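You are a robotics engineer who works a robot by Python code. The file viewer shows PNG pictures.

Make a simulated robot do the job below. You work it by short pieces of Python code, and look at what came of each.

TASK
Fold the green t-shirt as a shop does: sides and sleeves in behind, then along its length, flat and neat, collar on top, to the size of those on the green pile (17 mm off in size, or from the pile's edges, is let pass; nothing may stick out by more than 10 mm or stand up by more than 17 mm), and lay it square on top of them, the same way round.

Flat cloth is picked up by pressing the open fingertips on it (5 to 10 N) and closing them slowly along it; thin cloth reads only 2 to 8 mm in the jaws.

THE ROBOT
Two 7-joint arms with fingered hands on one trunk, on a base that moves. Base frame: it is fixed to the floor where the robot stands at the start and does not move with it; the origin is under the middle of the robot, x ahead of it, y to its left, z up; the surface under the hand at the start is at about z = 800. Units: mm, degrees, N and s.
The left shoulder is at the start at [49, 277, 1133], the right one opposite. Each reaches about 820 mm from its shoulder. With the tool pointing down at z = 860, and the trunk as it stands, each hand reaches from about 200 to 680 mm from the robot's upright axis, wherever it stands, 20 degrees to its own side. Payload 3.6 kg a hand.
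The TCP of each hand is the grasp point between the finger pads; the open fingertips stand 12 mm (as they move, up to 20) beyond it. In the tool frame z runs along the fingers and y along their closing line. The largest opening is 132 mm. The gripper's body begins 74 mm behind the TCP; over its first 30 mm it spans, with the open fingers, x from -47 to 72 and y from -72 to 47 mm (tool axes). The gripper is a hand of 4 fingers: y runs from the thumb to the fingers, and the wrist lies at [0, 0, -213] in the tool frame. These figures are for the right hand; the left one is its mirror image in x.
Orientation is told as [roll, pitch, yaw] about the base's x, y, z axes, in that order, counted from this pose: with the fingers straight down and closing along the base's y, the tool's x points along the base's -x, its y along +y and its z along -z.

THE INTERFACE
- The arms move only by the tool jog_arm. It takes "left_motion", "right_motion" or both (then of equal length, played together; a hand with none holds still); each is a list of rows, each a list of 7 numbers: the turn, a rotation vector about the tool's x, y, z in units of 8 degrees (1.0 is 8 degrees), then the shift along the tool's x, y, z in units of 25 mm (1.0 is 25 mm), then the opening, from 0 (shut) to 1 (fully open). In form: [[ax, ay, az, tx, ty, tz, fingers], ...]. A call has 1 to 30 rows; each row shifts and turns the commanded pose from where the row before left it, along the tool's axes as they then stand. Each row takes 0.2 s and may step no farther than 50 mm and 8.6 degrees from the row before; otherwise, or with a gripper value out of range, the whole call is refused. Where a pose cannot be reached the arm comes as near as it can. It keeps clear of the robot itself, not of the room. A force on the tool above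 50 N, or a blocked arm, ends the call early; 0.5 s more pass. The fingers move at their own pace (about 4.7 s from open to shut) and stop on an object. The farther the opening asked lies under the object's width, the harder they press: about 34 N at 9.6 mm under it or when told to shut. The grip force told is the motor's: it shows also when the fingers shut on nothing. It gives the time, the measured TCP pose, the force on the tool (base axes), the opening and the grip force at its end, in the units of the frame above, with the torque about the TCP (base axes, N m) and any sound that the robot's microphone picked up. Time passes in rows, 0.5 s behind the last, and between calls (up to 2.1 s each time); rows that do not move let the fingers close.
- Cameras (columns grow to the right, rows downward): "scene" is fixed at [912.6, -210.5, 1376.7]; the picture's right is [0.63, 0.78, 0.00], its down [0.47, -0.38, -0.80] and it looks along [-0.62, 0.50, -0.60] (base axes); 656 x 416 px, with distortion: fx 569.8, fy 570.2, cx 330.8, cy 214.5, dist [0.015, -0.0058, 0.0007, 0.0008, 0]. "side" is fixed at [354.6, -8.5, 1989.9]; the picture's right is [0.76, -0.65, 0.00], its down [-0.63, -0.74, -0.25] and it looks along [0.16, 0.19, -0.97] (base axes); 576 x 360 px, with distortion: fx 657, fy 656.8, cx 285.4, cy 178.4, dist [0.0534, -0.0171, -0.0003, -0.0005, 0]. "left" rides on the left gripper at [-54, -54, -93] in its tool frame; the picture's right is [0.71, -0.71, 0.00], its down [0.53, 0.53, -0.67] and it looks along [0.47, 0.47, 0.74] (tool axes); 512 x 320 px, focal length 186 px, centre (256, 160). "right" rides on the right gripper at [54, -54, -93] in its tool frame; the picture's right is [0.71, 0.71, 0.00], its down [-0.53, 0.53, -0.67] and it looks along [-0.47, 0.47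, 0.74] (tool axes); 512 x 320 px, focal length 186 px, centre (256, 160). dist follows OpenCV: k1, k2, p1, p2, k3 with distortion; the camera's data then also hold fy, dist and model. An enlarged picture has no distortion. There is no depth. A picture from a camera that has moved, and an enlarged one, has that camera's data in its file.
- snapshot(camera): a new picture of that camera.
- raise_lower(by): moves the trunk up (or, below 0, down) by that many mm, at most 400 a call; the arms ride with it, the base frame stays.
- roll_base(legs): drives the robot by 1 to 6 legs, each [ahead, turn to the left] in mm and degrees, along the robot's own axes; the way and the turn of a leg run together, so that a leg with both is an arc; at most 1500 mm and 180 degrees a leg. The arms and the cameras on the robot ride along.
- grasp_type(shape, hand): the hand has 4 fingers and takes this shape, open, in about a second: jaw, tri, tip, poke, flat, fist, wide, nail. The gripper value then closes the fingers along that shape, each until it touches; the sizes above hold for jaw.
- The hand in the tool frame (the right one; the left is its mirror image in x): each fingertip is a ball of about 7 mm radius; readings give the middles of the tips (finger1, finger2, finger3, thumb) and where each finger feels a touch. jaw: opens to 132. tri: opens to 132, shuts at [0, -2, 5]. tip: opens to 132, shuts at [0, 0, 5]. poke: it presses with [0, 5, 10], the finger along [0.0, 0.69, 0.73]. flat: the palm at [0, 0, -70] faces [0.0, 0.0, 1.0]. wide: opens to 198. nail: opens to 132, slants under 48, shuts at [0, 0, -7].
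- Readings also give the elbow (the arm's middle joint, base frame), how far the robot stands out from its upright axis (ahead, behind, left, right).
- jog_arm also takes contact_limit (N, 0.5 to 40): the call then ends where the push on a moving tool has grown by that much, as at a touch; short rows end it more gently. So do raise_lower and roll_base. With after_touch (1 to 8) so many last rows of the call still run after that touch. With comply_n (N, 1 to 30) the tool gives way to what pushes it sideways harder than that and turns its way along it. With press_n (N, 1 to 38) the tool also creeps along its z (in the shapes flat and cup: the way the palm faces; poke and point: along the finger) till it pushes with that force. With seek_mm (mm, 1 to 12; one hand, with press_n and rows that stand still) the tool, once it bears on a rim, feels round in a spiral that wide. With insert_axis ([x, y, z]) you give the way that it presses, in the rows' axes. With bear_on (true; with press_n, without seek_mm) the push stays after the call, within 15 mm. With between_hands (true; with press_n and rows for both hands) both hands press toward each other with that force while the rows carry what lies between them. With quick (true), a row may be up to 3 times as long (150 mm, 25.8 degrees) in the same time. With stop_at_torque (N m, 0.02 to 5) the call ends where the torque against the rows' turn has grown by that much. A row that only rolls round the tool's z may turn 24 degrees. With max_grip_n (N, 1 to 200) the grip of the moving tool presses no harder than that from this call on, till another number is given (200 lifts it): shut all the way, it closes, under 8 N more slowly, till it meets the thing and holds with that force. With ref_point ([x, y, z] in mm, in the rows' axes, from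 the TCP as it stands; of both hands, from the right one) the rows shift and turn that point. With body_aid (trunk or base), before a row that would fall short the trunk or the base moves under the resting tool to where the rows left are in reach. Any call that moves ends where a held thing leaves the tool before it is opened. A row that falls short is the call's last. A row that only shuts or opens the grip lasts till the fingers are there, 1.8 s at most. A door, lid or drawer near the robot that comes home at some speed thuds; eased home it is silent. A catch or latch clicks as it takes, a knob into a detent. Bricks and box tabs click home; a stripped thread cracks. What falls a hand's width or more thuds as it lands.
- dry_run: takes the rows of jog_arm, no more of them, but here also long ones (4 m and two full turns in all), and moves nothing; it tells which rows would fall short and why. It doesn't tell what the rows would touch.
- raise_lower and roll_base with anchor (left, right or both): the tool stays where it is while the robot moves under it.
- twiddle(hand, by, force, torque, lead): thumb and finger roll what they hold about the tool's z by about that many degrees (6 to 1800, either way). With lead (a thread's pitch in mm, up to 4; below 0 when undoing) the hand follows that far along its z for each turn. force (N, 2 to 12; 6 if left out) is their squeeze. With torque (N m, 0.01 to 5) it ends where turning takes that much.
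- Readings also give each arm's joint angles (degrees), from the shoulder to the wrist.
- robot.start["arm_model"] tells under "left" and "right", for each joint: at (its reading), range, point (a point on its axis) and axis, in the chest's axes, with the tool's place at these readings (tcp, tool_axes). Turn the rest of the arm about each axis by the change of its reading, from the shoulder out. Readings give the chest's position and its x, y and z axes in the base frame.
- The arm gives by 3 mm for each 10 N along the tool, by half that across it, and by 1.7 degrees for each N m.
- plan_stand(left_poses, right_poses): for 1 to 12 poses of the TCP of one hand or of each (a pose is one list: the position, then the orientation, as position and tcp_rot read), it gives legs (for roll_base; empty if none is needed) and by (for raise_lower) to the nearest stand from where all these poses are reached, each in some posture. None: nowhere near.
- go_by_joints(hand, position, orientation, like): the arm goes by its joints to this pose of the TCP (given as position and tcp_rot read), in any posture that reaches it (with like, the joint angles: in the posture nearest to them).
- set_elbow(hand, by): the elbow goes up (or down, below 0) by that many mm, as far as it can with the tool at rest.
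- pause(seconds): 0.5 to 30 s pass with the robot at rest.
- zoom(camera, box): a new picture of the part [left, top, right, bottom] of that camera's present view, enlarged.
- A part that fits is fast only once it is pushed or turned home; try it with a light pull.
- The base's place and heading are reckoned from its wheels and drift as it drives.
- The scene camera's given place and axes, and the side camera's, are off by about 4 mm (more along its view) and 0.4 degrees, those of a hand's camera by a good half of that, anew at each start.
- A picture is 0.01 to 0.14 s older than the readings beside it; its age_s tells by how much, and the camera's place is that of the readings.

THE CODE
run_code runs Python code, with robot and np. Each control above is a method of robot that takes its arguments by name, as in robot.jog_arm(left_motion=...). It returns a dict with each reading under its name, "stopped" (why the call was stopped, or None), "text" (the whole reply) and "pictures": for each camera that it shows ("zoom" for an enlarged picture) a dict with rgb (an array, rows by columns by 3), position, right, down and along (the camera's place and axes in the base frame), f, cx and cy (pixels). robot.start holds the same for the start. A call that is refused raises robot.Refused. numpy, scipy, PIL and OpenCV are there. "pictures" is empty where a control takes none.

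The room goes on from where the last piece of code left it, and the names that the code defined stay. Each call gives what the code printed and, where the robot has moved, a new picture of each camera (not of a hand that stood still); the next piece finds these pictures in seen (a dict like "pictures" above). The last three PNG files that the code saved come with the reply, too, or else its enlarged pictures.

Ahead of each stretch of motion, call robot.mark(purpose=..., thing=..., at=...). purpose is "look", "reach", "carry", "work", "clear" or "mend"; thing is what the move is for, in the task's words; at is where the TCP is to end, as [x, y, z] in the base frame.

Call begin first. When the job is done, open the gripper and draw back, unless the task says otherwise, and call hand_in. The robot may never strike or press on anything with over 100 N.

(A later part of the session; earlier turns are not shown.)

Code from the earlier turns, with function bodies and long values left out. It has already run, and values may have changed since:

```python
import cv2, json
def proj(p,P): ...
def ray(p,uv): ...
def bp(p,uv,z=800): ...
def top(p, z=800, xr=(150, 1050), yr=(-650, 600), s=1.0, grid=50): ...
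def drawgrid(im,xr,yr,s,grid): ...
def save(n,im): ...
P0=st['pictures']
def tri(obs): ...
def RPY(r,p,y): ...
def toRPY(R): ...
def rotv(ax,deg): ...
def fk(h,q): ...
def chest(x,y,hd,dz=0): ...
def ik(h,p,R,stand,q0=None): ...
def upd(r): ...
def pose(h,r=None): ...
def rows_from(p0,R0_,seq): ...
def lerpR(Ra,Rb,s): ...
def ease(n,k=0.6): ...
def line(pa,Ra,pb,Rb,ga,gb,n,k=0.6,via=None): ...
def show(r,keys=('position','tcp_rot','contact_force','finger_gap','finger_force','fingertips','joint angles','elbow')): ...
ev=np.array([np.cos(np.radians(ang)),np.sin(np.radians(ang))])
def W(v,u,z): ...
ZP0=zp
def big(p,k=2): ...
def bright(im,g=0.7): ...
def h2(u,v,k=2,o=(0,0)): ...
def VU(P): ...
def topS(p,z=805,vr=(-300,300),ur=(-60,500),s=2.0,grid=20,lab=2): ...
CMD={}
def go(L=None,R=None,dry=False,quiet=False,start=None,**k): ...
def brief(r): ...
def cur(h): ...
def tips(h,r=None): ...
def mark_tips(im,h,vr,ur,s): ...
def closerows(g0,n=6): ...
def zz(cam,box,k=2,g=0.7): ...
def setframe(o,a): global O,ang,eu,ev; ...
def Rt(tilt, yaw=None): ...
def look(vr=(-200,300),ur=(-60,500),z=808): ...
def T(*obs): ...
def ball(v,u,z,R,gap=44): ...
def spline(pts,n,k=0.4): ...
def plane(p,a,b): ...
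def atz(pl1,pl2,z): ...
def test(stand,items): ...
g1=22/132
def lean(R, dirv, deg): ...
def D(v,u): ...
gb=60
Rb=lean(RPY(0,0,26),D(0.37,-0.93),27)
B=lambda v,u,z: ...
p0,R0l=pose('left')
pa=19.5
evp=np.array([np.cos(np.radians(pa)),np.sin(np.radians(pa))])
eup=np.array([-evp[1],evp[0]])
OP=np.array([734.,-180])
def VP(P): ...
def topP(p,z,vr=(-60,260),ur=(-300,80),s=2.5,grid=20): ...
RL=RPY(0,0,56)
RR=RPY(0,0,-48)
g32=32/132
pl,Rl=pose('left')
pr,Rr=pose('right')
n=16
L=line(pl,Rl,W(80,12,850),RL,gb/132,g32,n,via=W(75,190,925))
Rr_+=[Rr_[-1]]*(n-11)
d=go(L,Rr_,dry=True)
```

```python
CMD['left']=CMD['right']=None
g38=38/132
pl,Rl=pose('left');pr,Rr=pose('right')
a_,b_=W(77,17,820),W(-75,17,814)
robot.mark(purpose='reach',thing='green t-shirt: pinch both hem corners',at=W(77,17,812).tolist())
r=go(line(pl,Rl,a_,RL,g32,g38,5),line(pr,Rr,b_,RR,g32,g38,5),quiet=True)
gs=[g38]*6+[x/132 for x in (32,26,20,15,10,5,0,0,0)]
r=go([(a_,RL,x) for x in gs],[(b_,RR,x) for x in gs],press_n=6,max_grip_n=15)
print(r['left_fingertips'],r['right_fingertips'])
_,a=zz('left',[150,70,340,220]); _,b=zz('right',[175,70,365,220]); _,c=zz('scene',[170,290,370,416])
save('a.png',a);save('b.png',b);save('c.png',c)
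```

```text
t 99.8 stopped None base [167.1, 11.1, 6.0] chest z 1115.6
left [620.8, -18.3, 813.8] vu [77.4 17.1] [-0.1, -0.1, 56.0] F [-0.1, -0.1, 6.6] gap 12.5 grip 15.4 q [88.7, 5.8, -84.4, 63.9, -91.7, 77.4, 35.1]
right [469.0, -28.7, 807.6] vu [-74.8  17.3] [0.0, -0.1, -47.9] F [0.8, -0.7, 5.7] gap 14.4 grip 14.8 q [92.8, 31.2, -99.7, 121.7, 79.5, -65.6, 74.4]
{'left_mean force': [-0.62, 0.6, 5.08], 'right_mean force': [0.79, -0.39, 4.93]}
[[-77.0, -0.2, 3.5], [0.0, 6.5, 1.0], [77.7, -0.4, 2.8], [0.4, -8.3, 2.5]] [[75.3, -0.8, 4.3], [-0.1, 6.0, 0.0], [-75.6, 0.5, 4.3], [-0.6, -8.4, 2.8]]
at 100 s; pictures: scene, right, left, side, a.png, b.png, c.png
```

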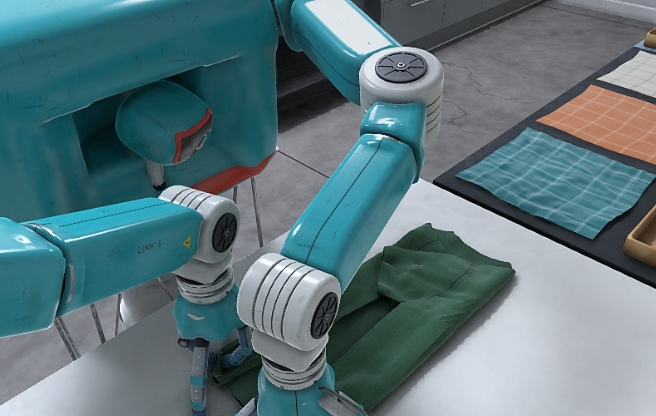

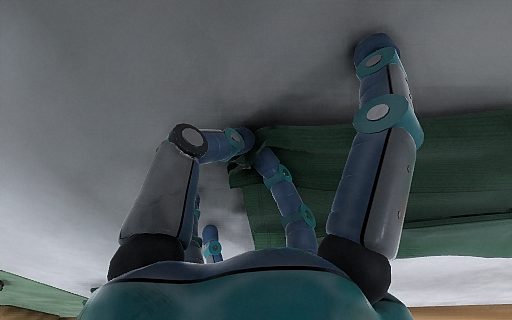

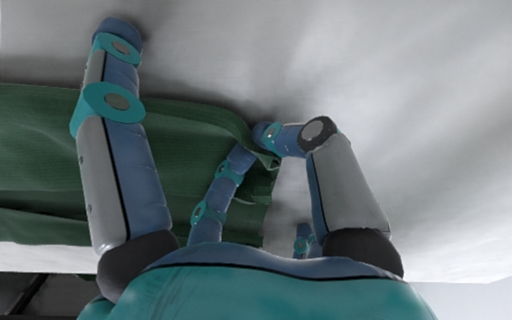

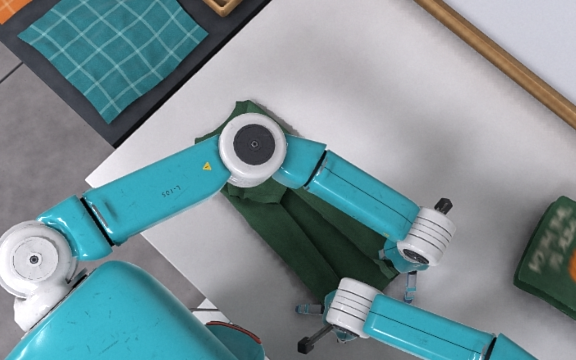

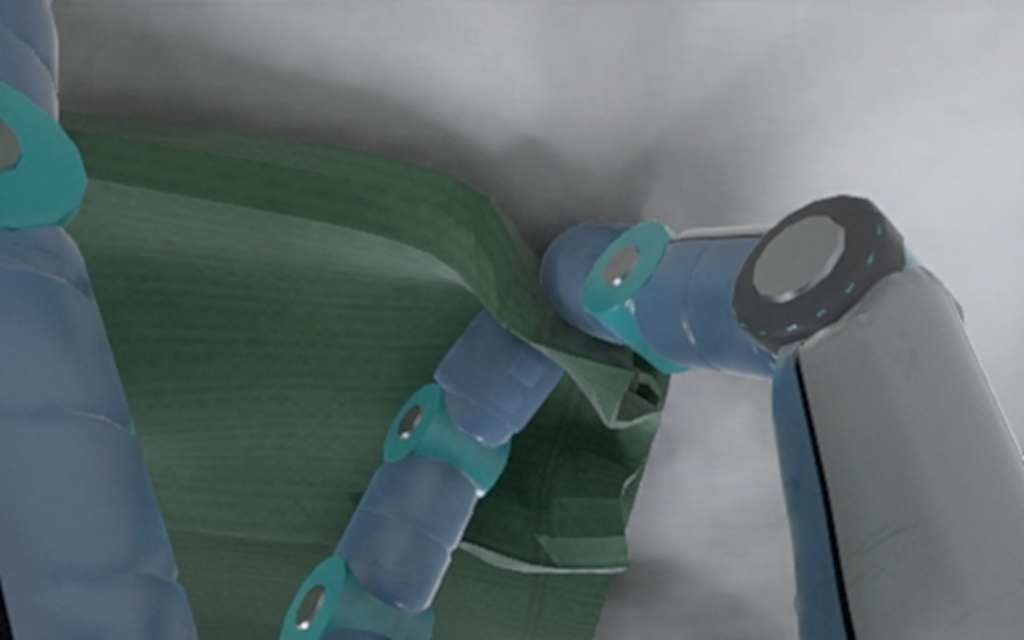

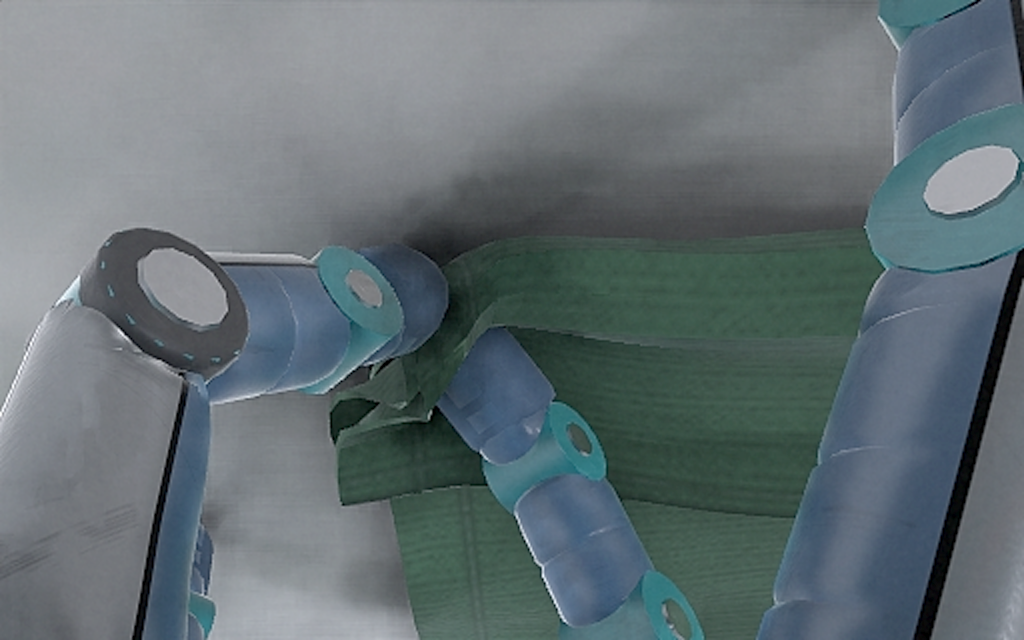

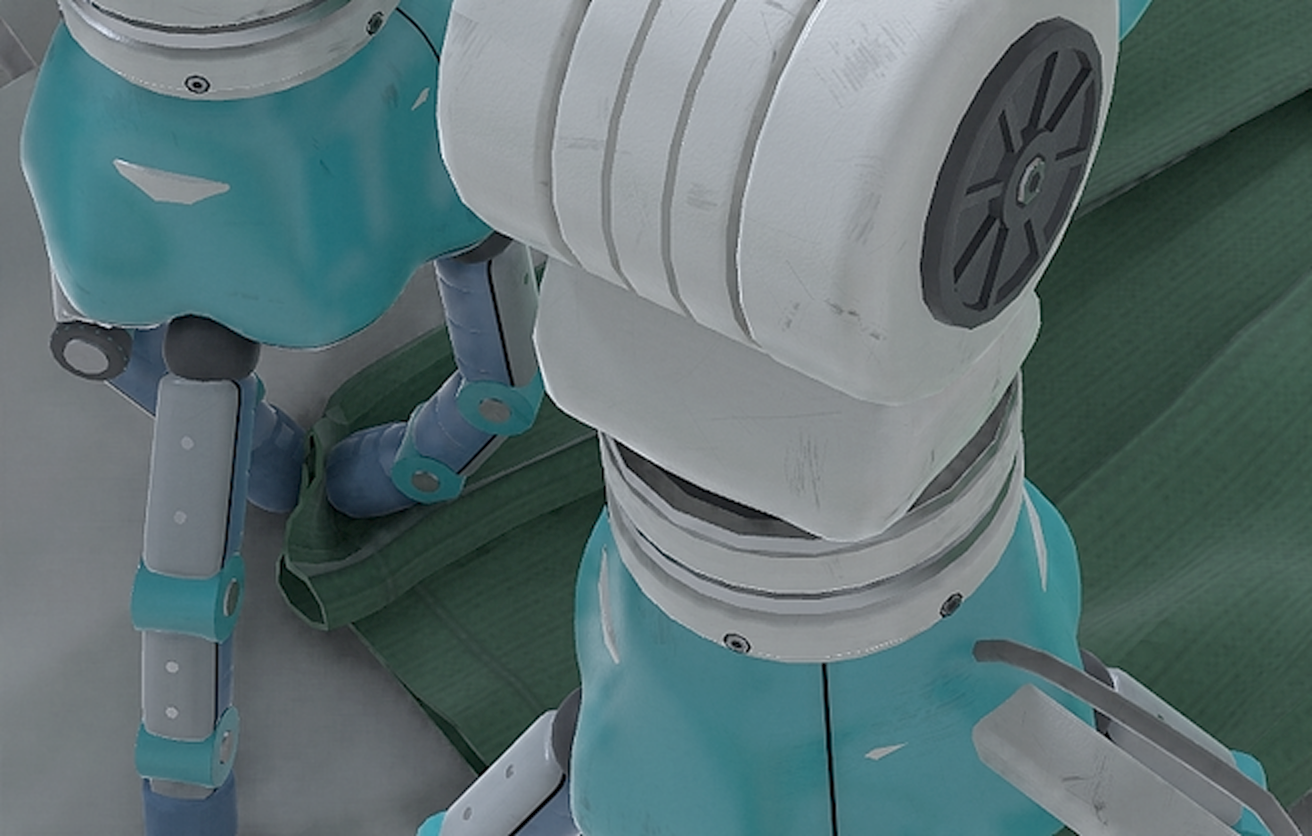

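```python
CMD['left']=CMD['right']=None
pl,Rl=pose('left');pr,Rr=pose('right'); n=14
RL1=lean(RL,D(-0.3,1),14); RR1=RPY(0,0,-40)
pL=spline([pl,W(78,2,836),W(78,-45,858),W(78,-88,888),W(78,-103,920)],n,0.5)
pR=spline([pr,W(-77,2,830),W(-77,-45,852),W(-77,-88,882),W(-77,-103,914)],n,0.5)
ss=ease(n,0.5)
L=[(p,lerpR(Rl,RL1,max(0,(s-0.15)/0.85)),0) for p,s in zip(pL,ss)]; Rr_=[(p,lerpR(Rr,RR1,s),0) for p,s in zip(pR,ss)]
robot.mark(purpose='work',thing='green t-shirt: lift the hem to fold along its length',at=pL[-1].tolist())
d=go(L,Rr_,dry=True)
if 'every row' in d['text']:
    r=go(L,Rr_)
    s_=robot.snapshot(camera='side')['pictures']['side']; save('a.png',topS(s_,808,(-200,200),(-200,400),1.8,50))
    sc_=robot.snapshot(camera='scene')['pictures']['scene']; save('b.png',topS(sc_,808,(-200,200),(-200,400),1.8,50))
```

```text
left hand would fall short: row 8, 9, 10, 11, 12 (row 8: the arm would meet the robot's body; short by 6.0 mm and 1.0 degrees; no clear posture reaches the last pose from here; it does with the base 100.0 mm ahead and 0.0 to the left and the trunk moved by -300.0; it does with the tool turned by [-8.0, -12.0, 2.0] degrees about the base axes; with body_aid the robot looks for a place from which the rows are in reach)
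left fingertips at the last pose, as now bent (base frame): [[674.0, -76.0, 903.0], [625.0, -135.0, 915.0], [587.0, -201.0, 925.0], [637.0, -143.0, 916.0]]
right fingertips at the last pose, as now bent (base frame): [[417.0, -100.0, 908.0], [479.0, -144.0, 912.0], [532.0, -197.0, 908.0], [470.0, -155.0, 909.0]]
at 100 s; pictures: scene, side
```

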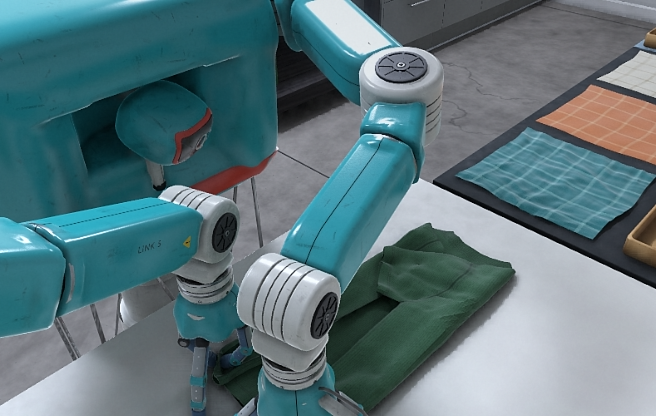

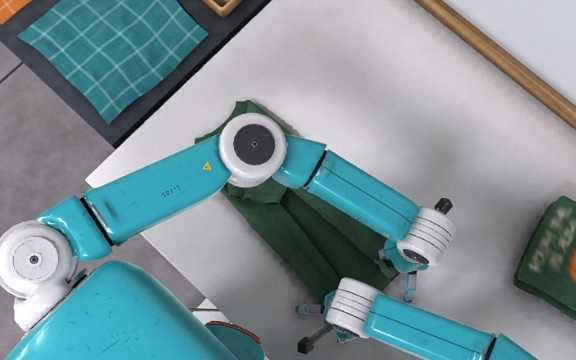

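```python
def probe(h,p1,R1,n=8,p0R0=None,other=None):
    p0,R0_=pose(h)
    seq=line(p0,R0_,p1,R1,0,0,n,k=0)
    kw={h+'_motion':rows_from(p0,R0_,seq)}
    if other is not None:
        o='left' if h=='right' else 'right'; q0,Q0=pose(o)
        kw[o+'_motion']=rows_from(q0,Q0,line(q0,Q0,other[0],other[1],0,0,n,k=0))
    t=robot.dry_run(**kw)['text'].split('\n')
    return [x[:170] for x in t if 'fingertips' not in x]
for u in (-60,-80,-100,-130):
    for dirv,le in (((0,1),14),((0,1),25),((0,1),35)):
        R1=lean(RL,D(*dirv),le)
        print('L',u,le,probe('left',W(78,u,900),R1,other=(W(-77,u,894),RR)))
for u in (200,230,260,290):
    for le in (0,10):
        R1=lean(RPY(0,0,50),D(0,-1),le)
        print('R',u,le,probe('right',W(-77,u,845),R1,n=14,other=(W(78,u,850),RL)))
```

```text
L -60 14 ['every row is in reach']
L -60 25 ['every row is in reach']
L -60 35 ['every row is in reach']
L -80 14 ['every row is in reach']
L -80 25 ['every row is in reach']
L -80 35 ['every row is in reach']
L -100 14 ["left hand would fall short: row 7, 8 (row 7: the arm would meet the robot's body; short by 17.0 mm and 2.0 degrees; no clear posture reaches the last pose from here; it d"]
L -100 25 ['every row is in reach']
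L -100 35 ['every row is in reach']
L -130 14 ["left hand would fall short: row 5, 6, 7, 8 (row 5: the arm would meet the robot's body; short by 20.0 mm and 2.0 degrees; no clear posture reaches the last pose from here"]
L -130 25 ["left hand would fall short: row 8 (row 8: the arm would meet the robot's body; short by 20.0 mm and 3.0 degrees; the last pose is in reach with the trunk moved by -300.0 "]
L -130 35 ['every row is in reach']
R 200 0 ['every row is in reach']
R 200 10 ['every row is in reach']
R 230 0 ["right hand would fall short: row 14 (row 14: the arm would meet the robot's body; short by 15.0 mm and 7.0 degrees; the last pose is in reach with the trunk moved by -250"]
R 230 10 ['every row is in reach']
R 260 0 ["right hand would fall short: row 13, 14 (row 13: the arm would meet the robot's body; short by 16.0 mm and 7.0 degrees; the last pose is in reach with the trunk moved by "]
R 260 10 ['every row is in reach']
R 290 0 ["right hand would fall short: row 11, 12, 13, 14 (row 11: the arm would meet the robot's body; short by 18.0 mm and 7.0 degrees; no clear posture reaches the last pose fro"]
R 290 10 ["right hand would fall short: row 13, 14 (row 13: the arm would meet the robot's body; short by 10.0 mm and 4.0 degrees; the last pose is in reach with the trunk moved by "]
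at 100 s; pictures: scene, side
```

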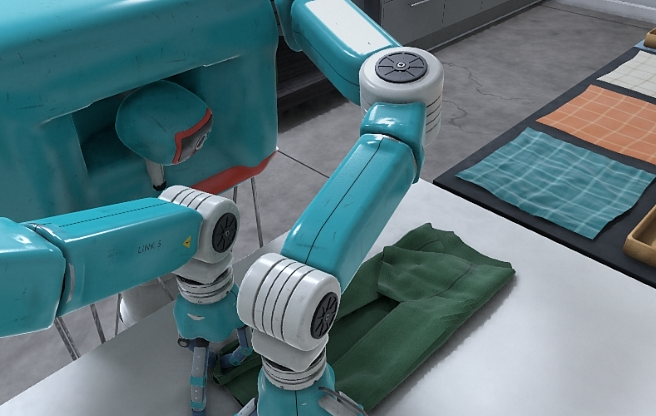

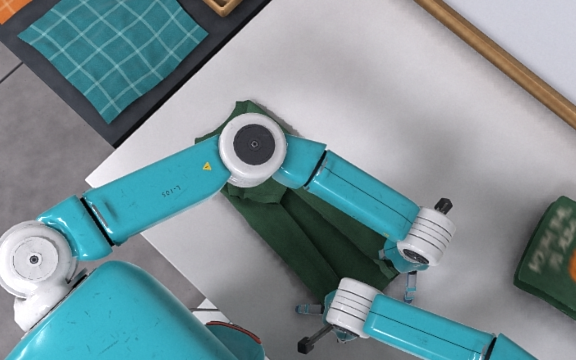

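```python
CMD['left']=CMD['right']=None
pl,Rl=pose('left');pr,Rr=pose('right'); n=16
RL1=lean(RL,D(0,1),36); RR1=RPY(0,0,-35)
pL=spline([pl,W(78,0,838),W(78,-55,868),W(78,-112,897),W(78,-136,922)],n,0.5)
pR=spline([pr,W(-77,0,832),W(-77,-55,862),W(-77,-112,891),W(-77,-136,916)],n,0.5)
ss=ease(n,0.5)
L=[(p,lerpR(Rl,RL1,np.clip((s-0.1)/0.85,0,1)),0) for p,s in zip(pL,ss)]; Rr_=[(p,lerpR(Rr,RR1,s),0) for p,s in zip(pR,ss)]
locS=np.array([[-77,0,4],[0,7,2],[77,0,4],[0,-7,2.]])
print([round((p+locS@R.T)[:,2].min()) for p,R,_ in L])
robot.mark(purpose='work',thing='green t-shirt: lift the hem to fold along its length',at=pL[-1].tolist())
d=go(L,Rr_,dry=True)
if 'every row' in d['text']:
    r=go(L,Rr_)
    s_=robot.snapshot(camera='side')['pictures']['side']; save('a.png',topS(s_,808,(-200,200),(-200,400),1.8,50))
    sc_=robot.snapshot(camera='scene')['pictures']['scene']; save('b.png',topS(sc_,808,(-200,200),(-200,400),1.8,50))
```

```text
[816, 823, 830, 835, 840, 843, 845, 848, 850, 853, 857, 862, 867, 872, 878, 883]
every row is in reach
left fingertips at the last pose, as now bent (base frame): [[676.0, -120.0, 881.0], [627.0, -168.0, 916.0], [588.0, -225.0, 952.0], [639.0, -176.0, 920.0]]
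right fingertips at the last pose, as now bent (base frame): [[415.0, -138.0, 910.0], [481.0, -177.0, 914.0], [538.0, -225.0, 910.0], [472.0, -188.0, 911.0]]
t 103.5 stopped None base [167.1, 11.1, 6.0] chest z 1117.9
left [631.7, -170.6, 918.8] vu [  77.6 -135.6] [-23.8, 27.8, 49.9] F [-0.5, -0.1, 0.2] gap 11.5 grip 15.1 q [88.1, 0.9, -67.8, 59.2, -87.8, 57.4, 29.7]
right [476.5, -181.8, 914.8] vu [ -78.  -135.9] [-0.2, -0.1, -35.2] F [0.9, 0.0, 0.0] gap 11.0 grip 15.0 q [101.1, 70.3, -97.9, 143.4, 92.3, -68.3, 42.0]
at 104 s; pictures: scene, right, left, side, a.png, b.png
```

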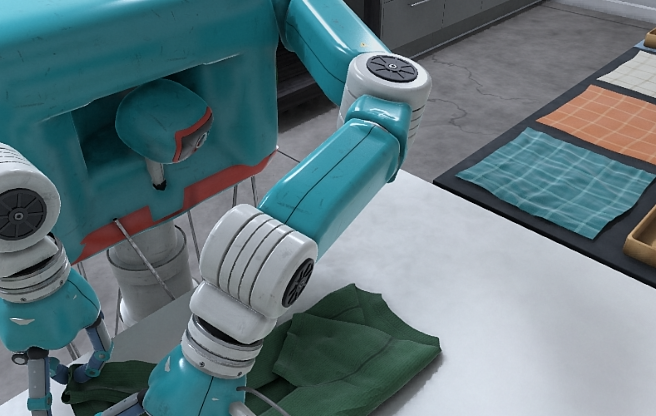

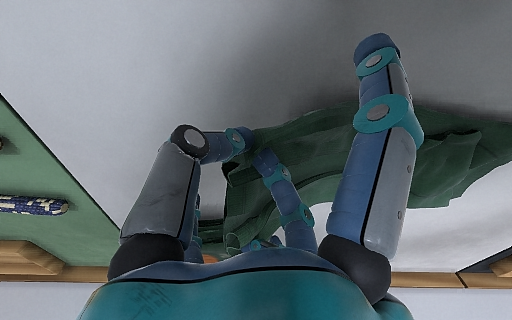

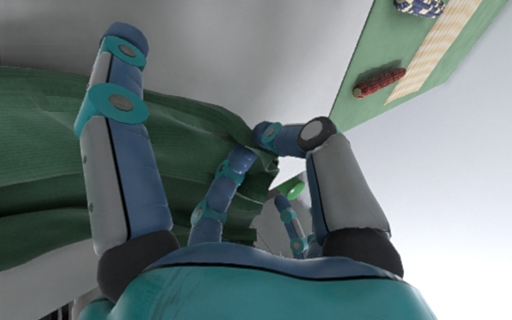

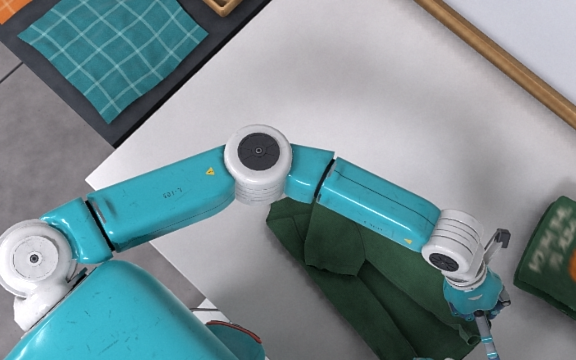

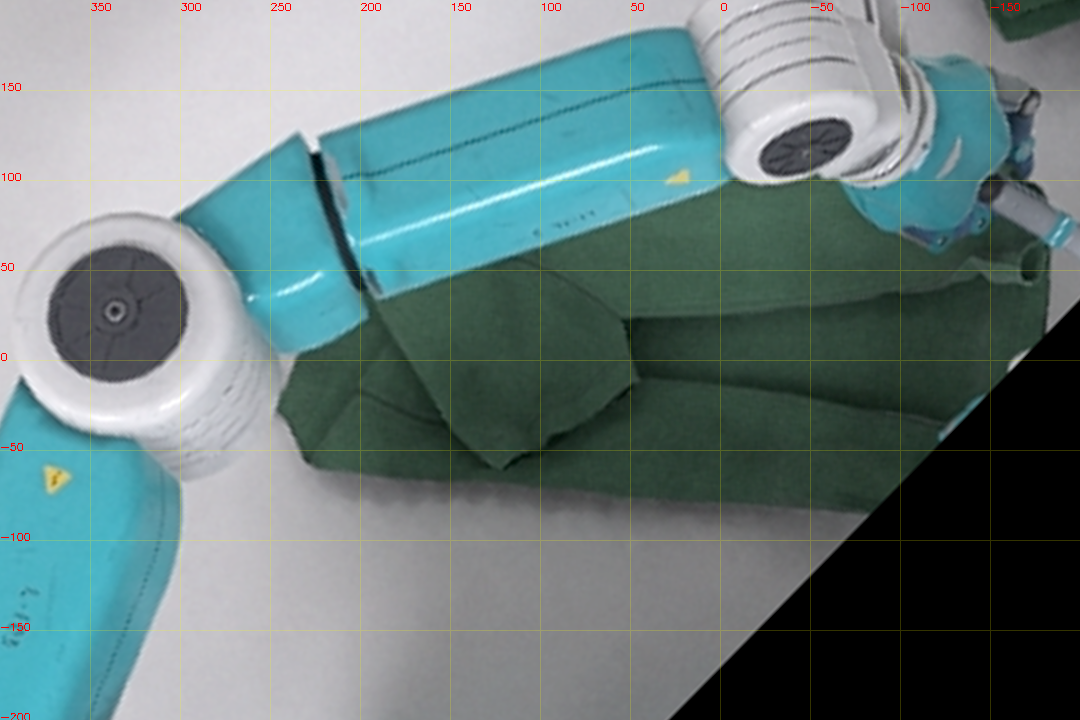

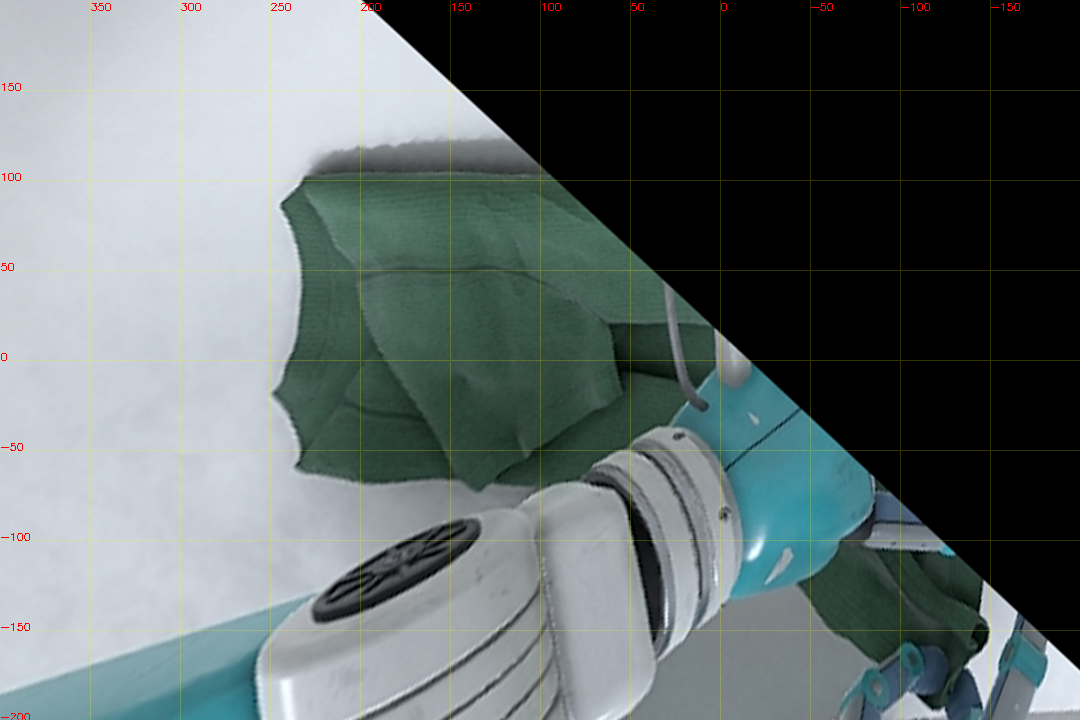

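```python
CMD['left']=CMD['right']=None
pl,Rl=pose('left');pr,Rr=pose('right'); n=28
path=spline([[-136,112],[-75,147],[-15,182],[35,191],[95,152],[152,98],[196,52]],n,0.45); ss=ease(n,0.45)
sm=lambda x:(lambda t:t*t*(3-2*t))(np.clip(x,0,1))
L=[];Rr_=[]
for (u,h),s in zip(path,ss):
    c=0.0+(u+136)*21/364; du=4*s
    yl=56+(-51-56)*sm((s-0.36)/0.64); le=36*(1-sm(s/0.45))
    yr=-35+(53+35)*sm(s/0.55)
    L.append((W(c+77.5,u-du,807+h),lean(RPY(0,0,yl),D(0,1),le),0))
    Rr_.append((W(c-77.5,u+du,802+h),lean(RPY(0,0,yr),D(0,-1),4*s),0))
def steps(seq,h):
    rows=np.array(rows_from(*pose(h),seq)); return round(np.linalg.norm(rows[:,:3],axis=1).max()*8,1),round(np.linalg.norm(rows[:,3:6],axis=1).max()*25,1)
print(steps(L,'left'),steps(Rr_,'right'))
print([round(min(np.linalg.norm((a[0]+locS@a[1].T)[:,None]-(b[0]+locS@b[1].T)[None],axis=2).ravel())) for a,b in zip(L,Rr_)])
robot.mark(purpose='work',thing='green t-shirt: fold along its length',at=L[-1][0].tolist())
try: d=go(L,Rr_,dry=True)
except Exception as e: print(e)
```

```text
(np.float64(10.7), np.float64(18.6)) (np.float64(9.9), np.float64(18.8))
[63, 62, 60, 58, 56, 57, 61, 69, 74, 79, 87, 97, 106, 102, 92, 82, 75, 69, 57, 49, 46, 47, 50, 53, 57, 59, 60, 60]
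every row is in reach
left fingertips at the last pose, as now bent (base frame): [[676.0, 98.0, 855.0], [632.0, 161.0, 858.0], [581.0, 216.0, 855.0], [622.0, 152.0, 856.0]]
right fingertips at the last pose, as now bent (base frame): [[427.0, 94.0, 846.0], [469.0, 158.0, 853.0], [518.0, 215.0, 855.0], [480.0, 150.0, 851.0]]
at 104 s; pictures: scene, side
```

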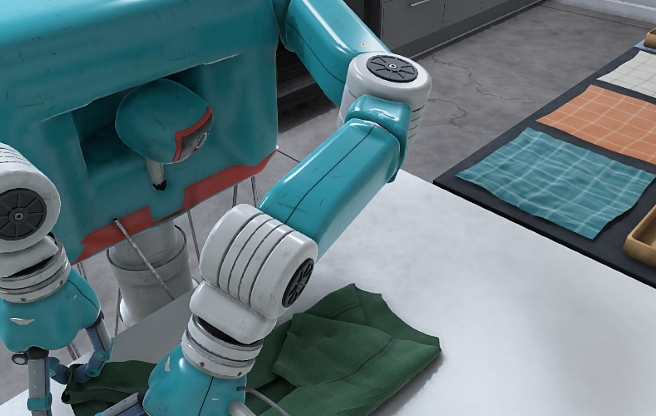

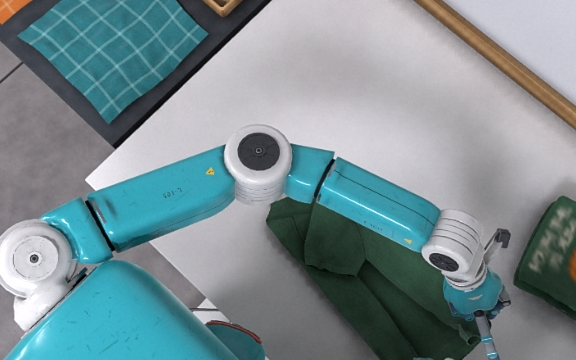

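```python
n=38
path=spline([[-136,112],[-75,147],[-15,182],[35,191],[95,152],[152,98],[196,52]],n,0.3); ss=ease(n,0.3)
sm2=lambda x:0.5*np.clip(x,0,1)+0.5*sm(x)
L=[];Rr_=[]
for (u,h),s in zip(path,ss):
    c=0.0+(u+136)*21/364; du=4*s
    yl=56+(-51-56)*sm2((s-0.36)/0.64); le=36*(1-sm2(s/0.45))
    yr=-35+(53+35)*sm2(s/0.55)
    L.append((W(c+77.5,u-du,807+h),lean(RPY(0,0,yl),D(0,1),le),0))
    Rr_.append((W(c-77.5,u+du,802+h),lean(RPY(0,0,yr),D(0,-1),4*s),0))
print(steps(L,'left'),steps(Rr_,'right'))
print([round(min(np.linalg.norm((a[0]+locS@a[1].T)[:,None]-(b[0]+locS@b[1].T)[None],axis=2).ravel())) for a,b in zip(L,Rr_)])
LF,RF=L,Rr_; k=22; print(path[k-1])
r=go(LF[:k],RF[:k])
_,c=zz('scene',[120,130,500,416]); save('c.png',c)
_,a=zz('right',[100,0,420,220]); save('b.png',a)
s_=robot.snapshot(camera='side')['pictures']['side']; save('a.png',topS(s_,808,(-200,200),(-200,400),1.8,50))
```

```text
(np.float64(6.2), np.float64(12.8)) (np.float64(5.8), np.float64(13.0))
[62, 60, 59, 58, 57, 57, 57, 60, 63, 68, 73, 74, 77, 81, 86, 92, 98, 102, 96, 90, 84, 79, 75, 73, 67, 60, 55, 50, 47, 46, 46, 48, 50, 52, 54, 57, 59, 60]
[ 77.28182888 168.10489795]
t 108.4 stopped None base [167.1, 11.1, 6.0] chest z 1116.4
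left [629.0, 40.4, 975.3] vu [89.6 75.1] [0.1, 0.0, 20.7] F [-0.5, 0.3, 0.0] gap 11.3 grip 15.0 q [98.8, 21.5, -73.3, 76.4, -82.9, 91.7, -0.5]
right [474.7, 33.8, 969.9] vu [-64.8  79.3] [1.5, -2.0, 52.9] F [0.4, -0.2, -0.2] gap 10.8 grip 15.0 q [108.5, 32.1, -82.3, 115.6, 104.5, -74.5, -33.2]
at 109 s; pictures: scene, right, left, side, c.png, b.png, a.png
```

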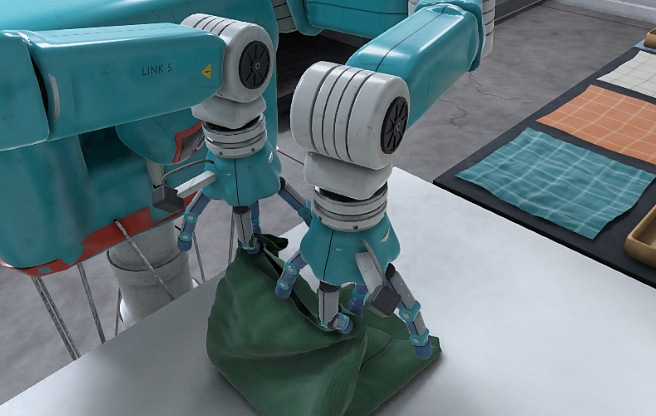

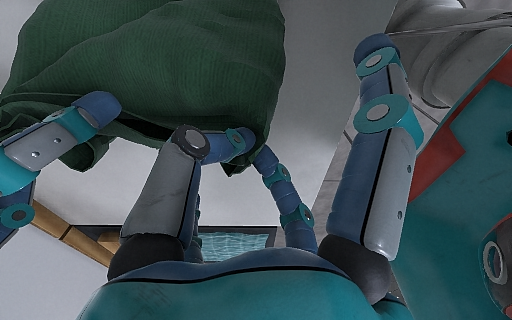

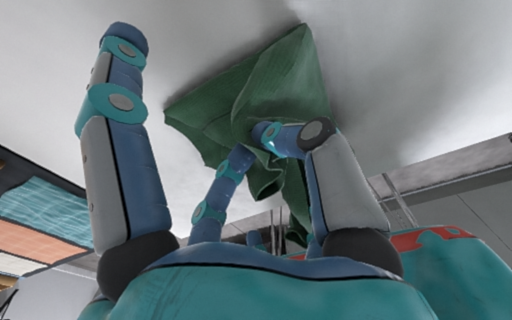

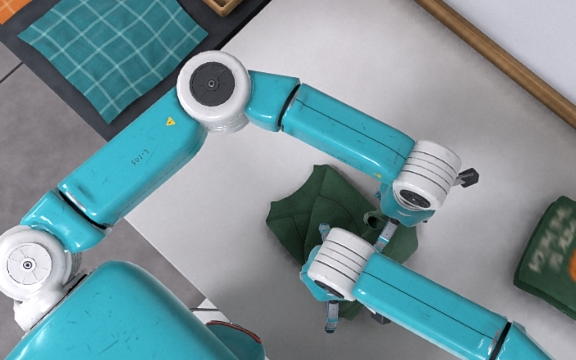

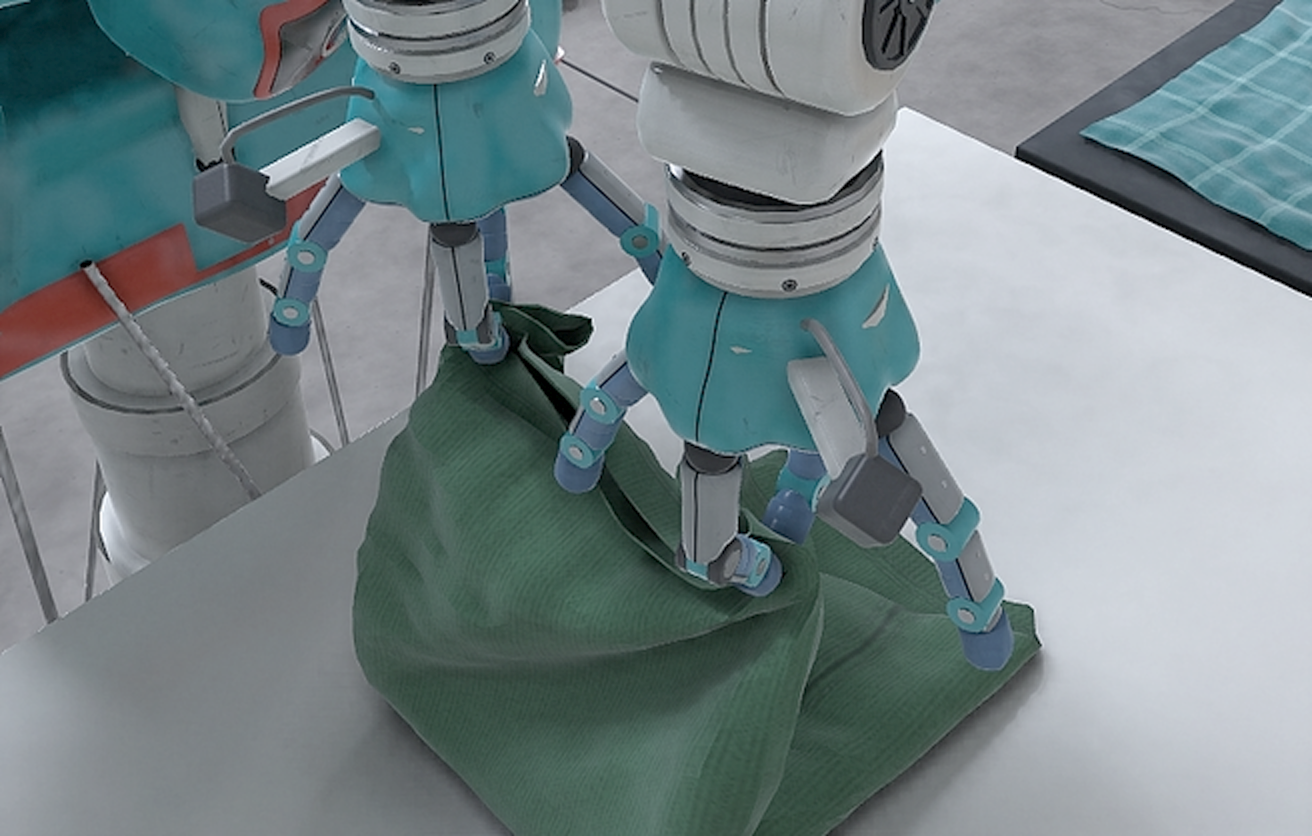

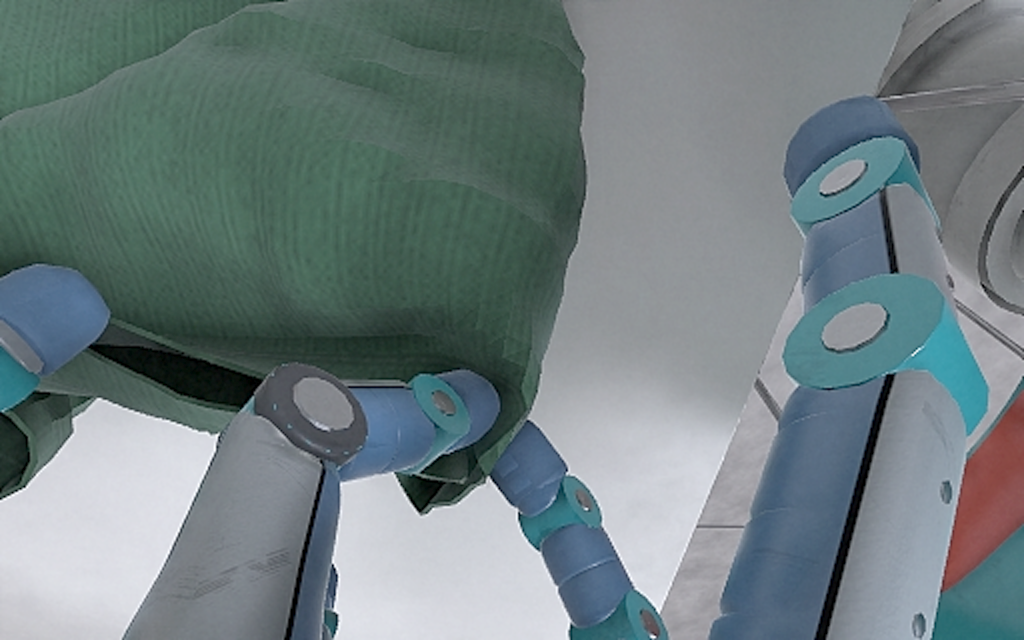

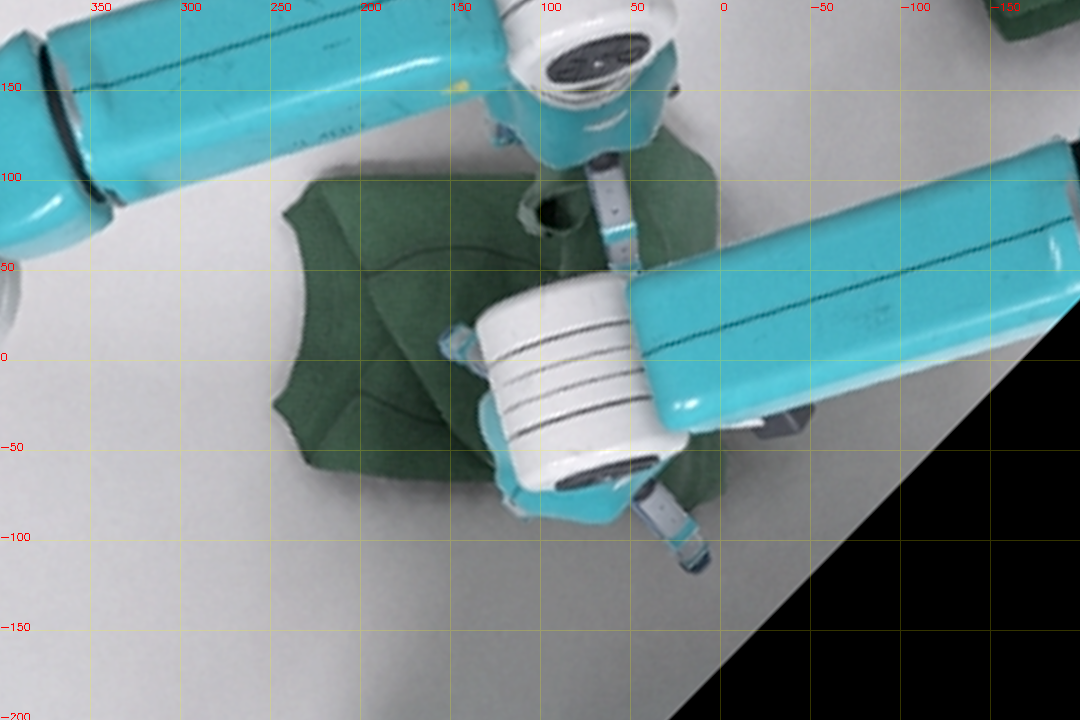

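```python
L=[];Rr_=[]
for i,(a,b) in enumerate(zip(LF[k:],RF[k:])):
    w=5*min(1,(i+1)/6)
    L.append((a[0]+np.r_[ev*w,0],a[1],0)); Rr_.append((b[0]-np.r_[ev*w,0],b[1],0))
r=go(L,Rr_)
_,c=zz('scene',[200,190,500,416]); save('c.png',c)
s_=robot.snapshot(camera='side')['pictures']['side']; save('a.png',topS(s_,815,(-150,200),(-60,340),2.4,20))
sc_=robot.snapshot(camera='scene')['pictures']['scene']; save('b.png',topS(sc_,810,(-150,200),(-60,340),2.4,20))
```

```text
t 112.5 stopped None base [167.1, 11.1, 6.0] chest z 1116.0
left [632.9, 157.9, 859.0] vu [101.7 192. ] [0.4, -0.1, -50.8] F [-0.5, 0.0, 0.2] gap 11.0 grip 14.7 q [83.4, 36.4, -78.8, 89.7, -92.9, 82.0, -77.2]
right [467.6, 154.6, 854.1] vu [-63.4 200.3] [2.6, -3.2, 52.9] F [0.8, -0.2, -0.1] gap 10.8 grip 14.8 q [101.6, 6.0, -90.1, 90.3, 94.1, -67.4, -33.7]
at 114 s; pictures: scene, right, left, side, c.png, a.png, b.png
```

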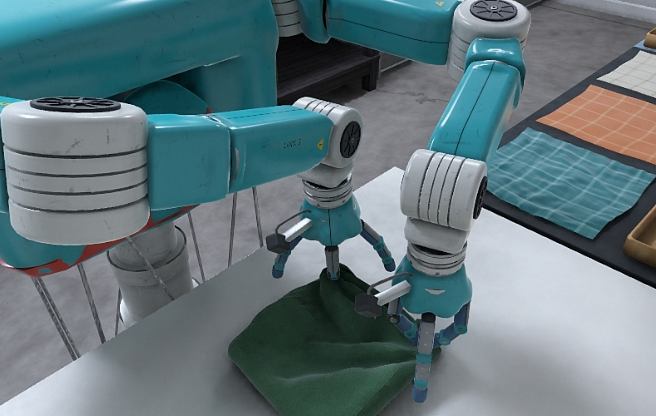

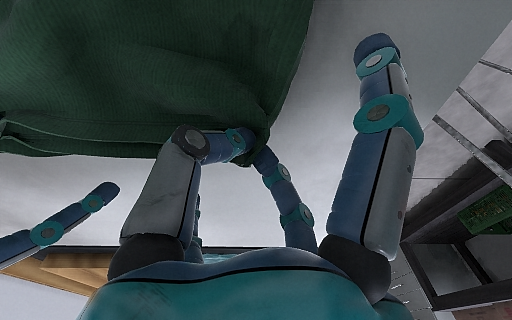

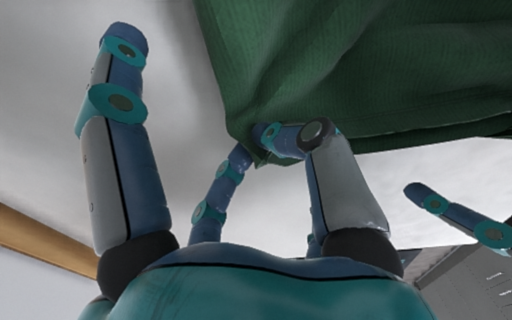

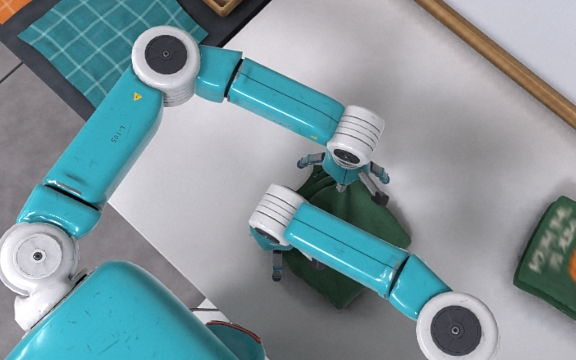

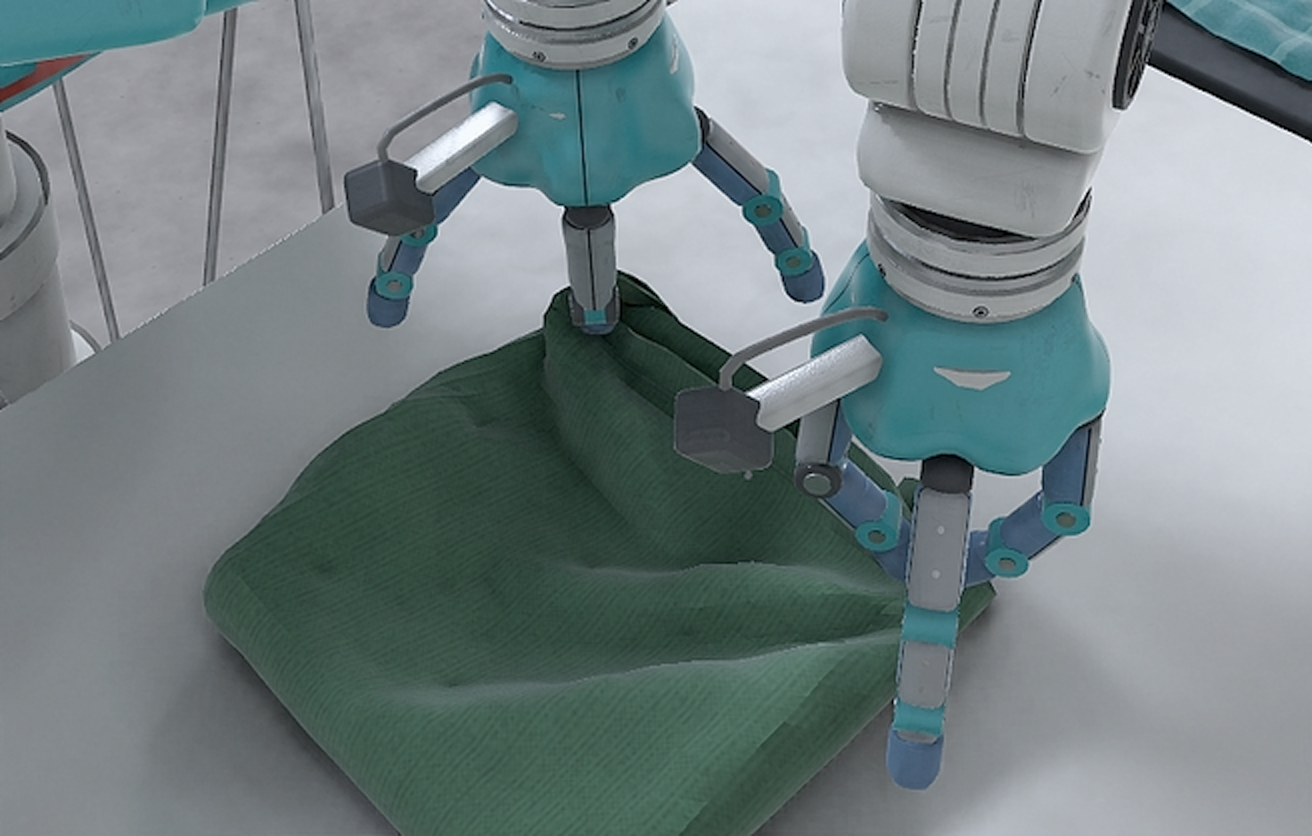

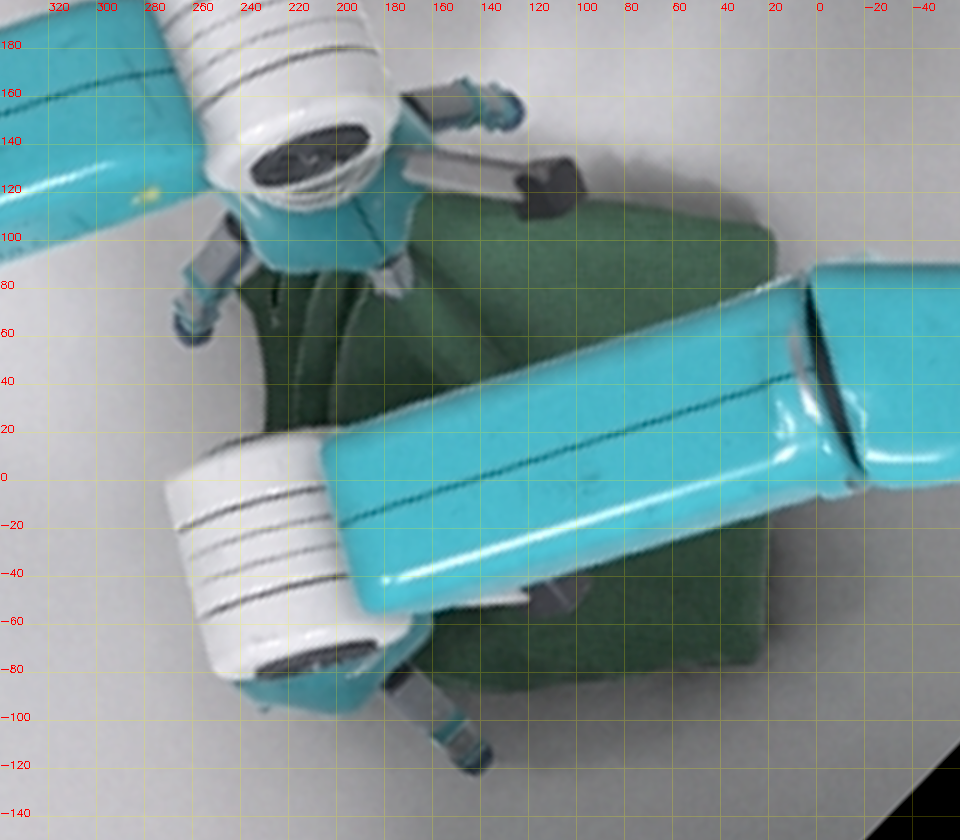

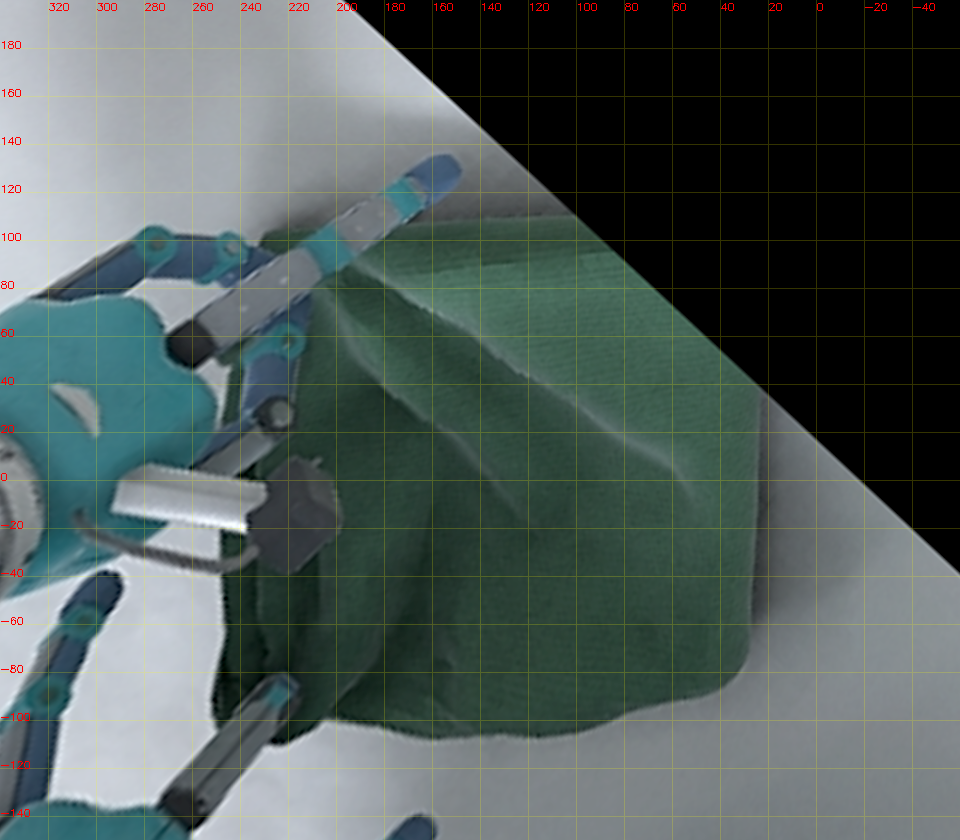

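```python
zr,a=zz('right',[120,0,400,200],g=0.55); zl,b=zz('left',[130,0,410,200],g=0.6); zs_,c=zz('side',[250,170,430,320],g=0.6)
save('a.png',a);save('b.png',b);save('c.png',c)
```

```text
at 117 s; pictures: a.png, b.png, c.png
```

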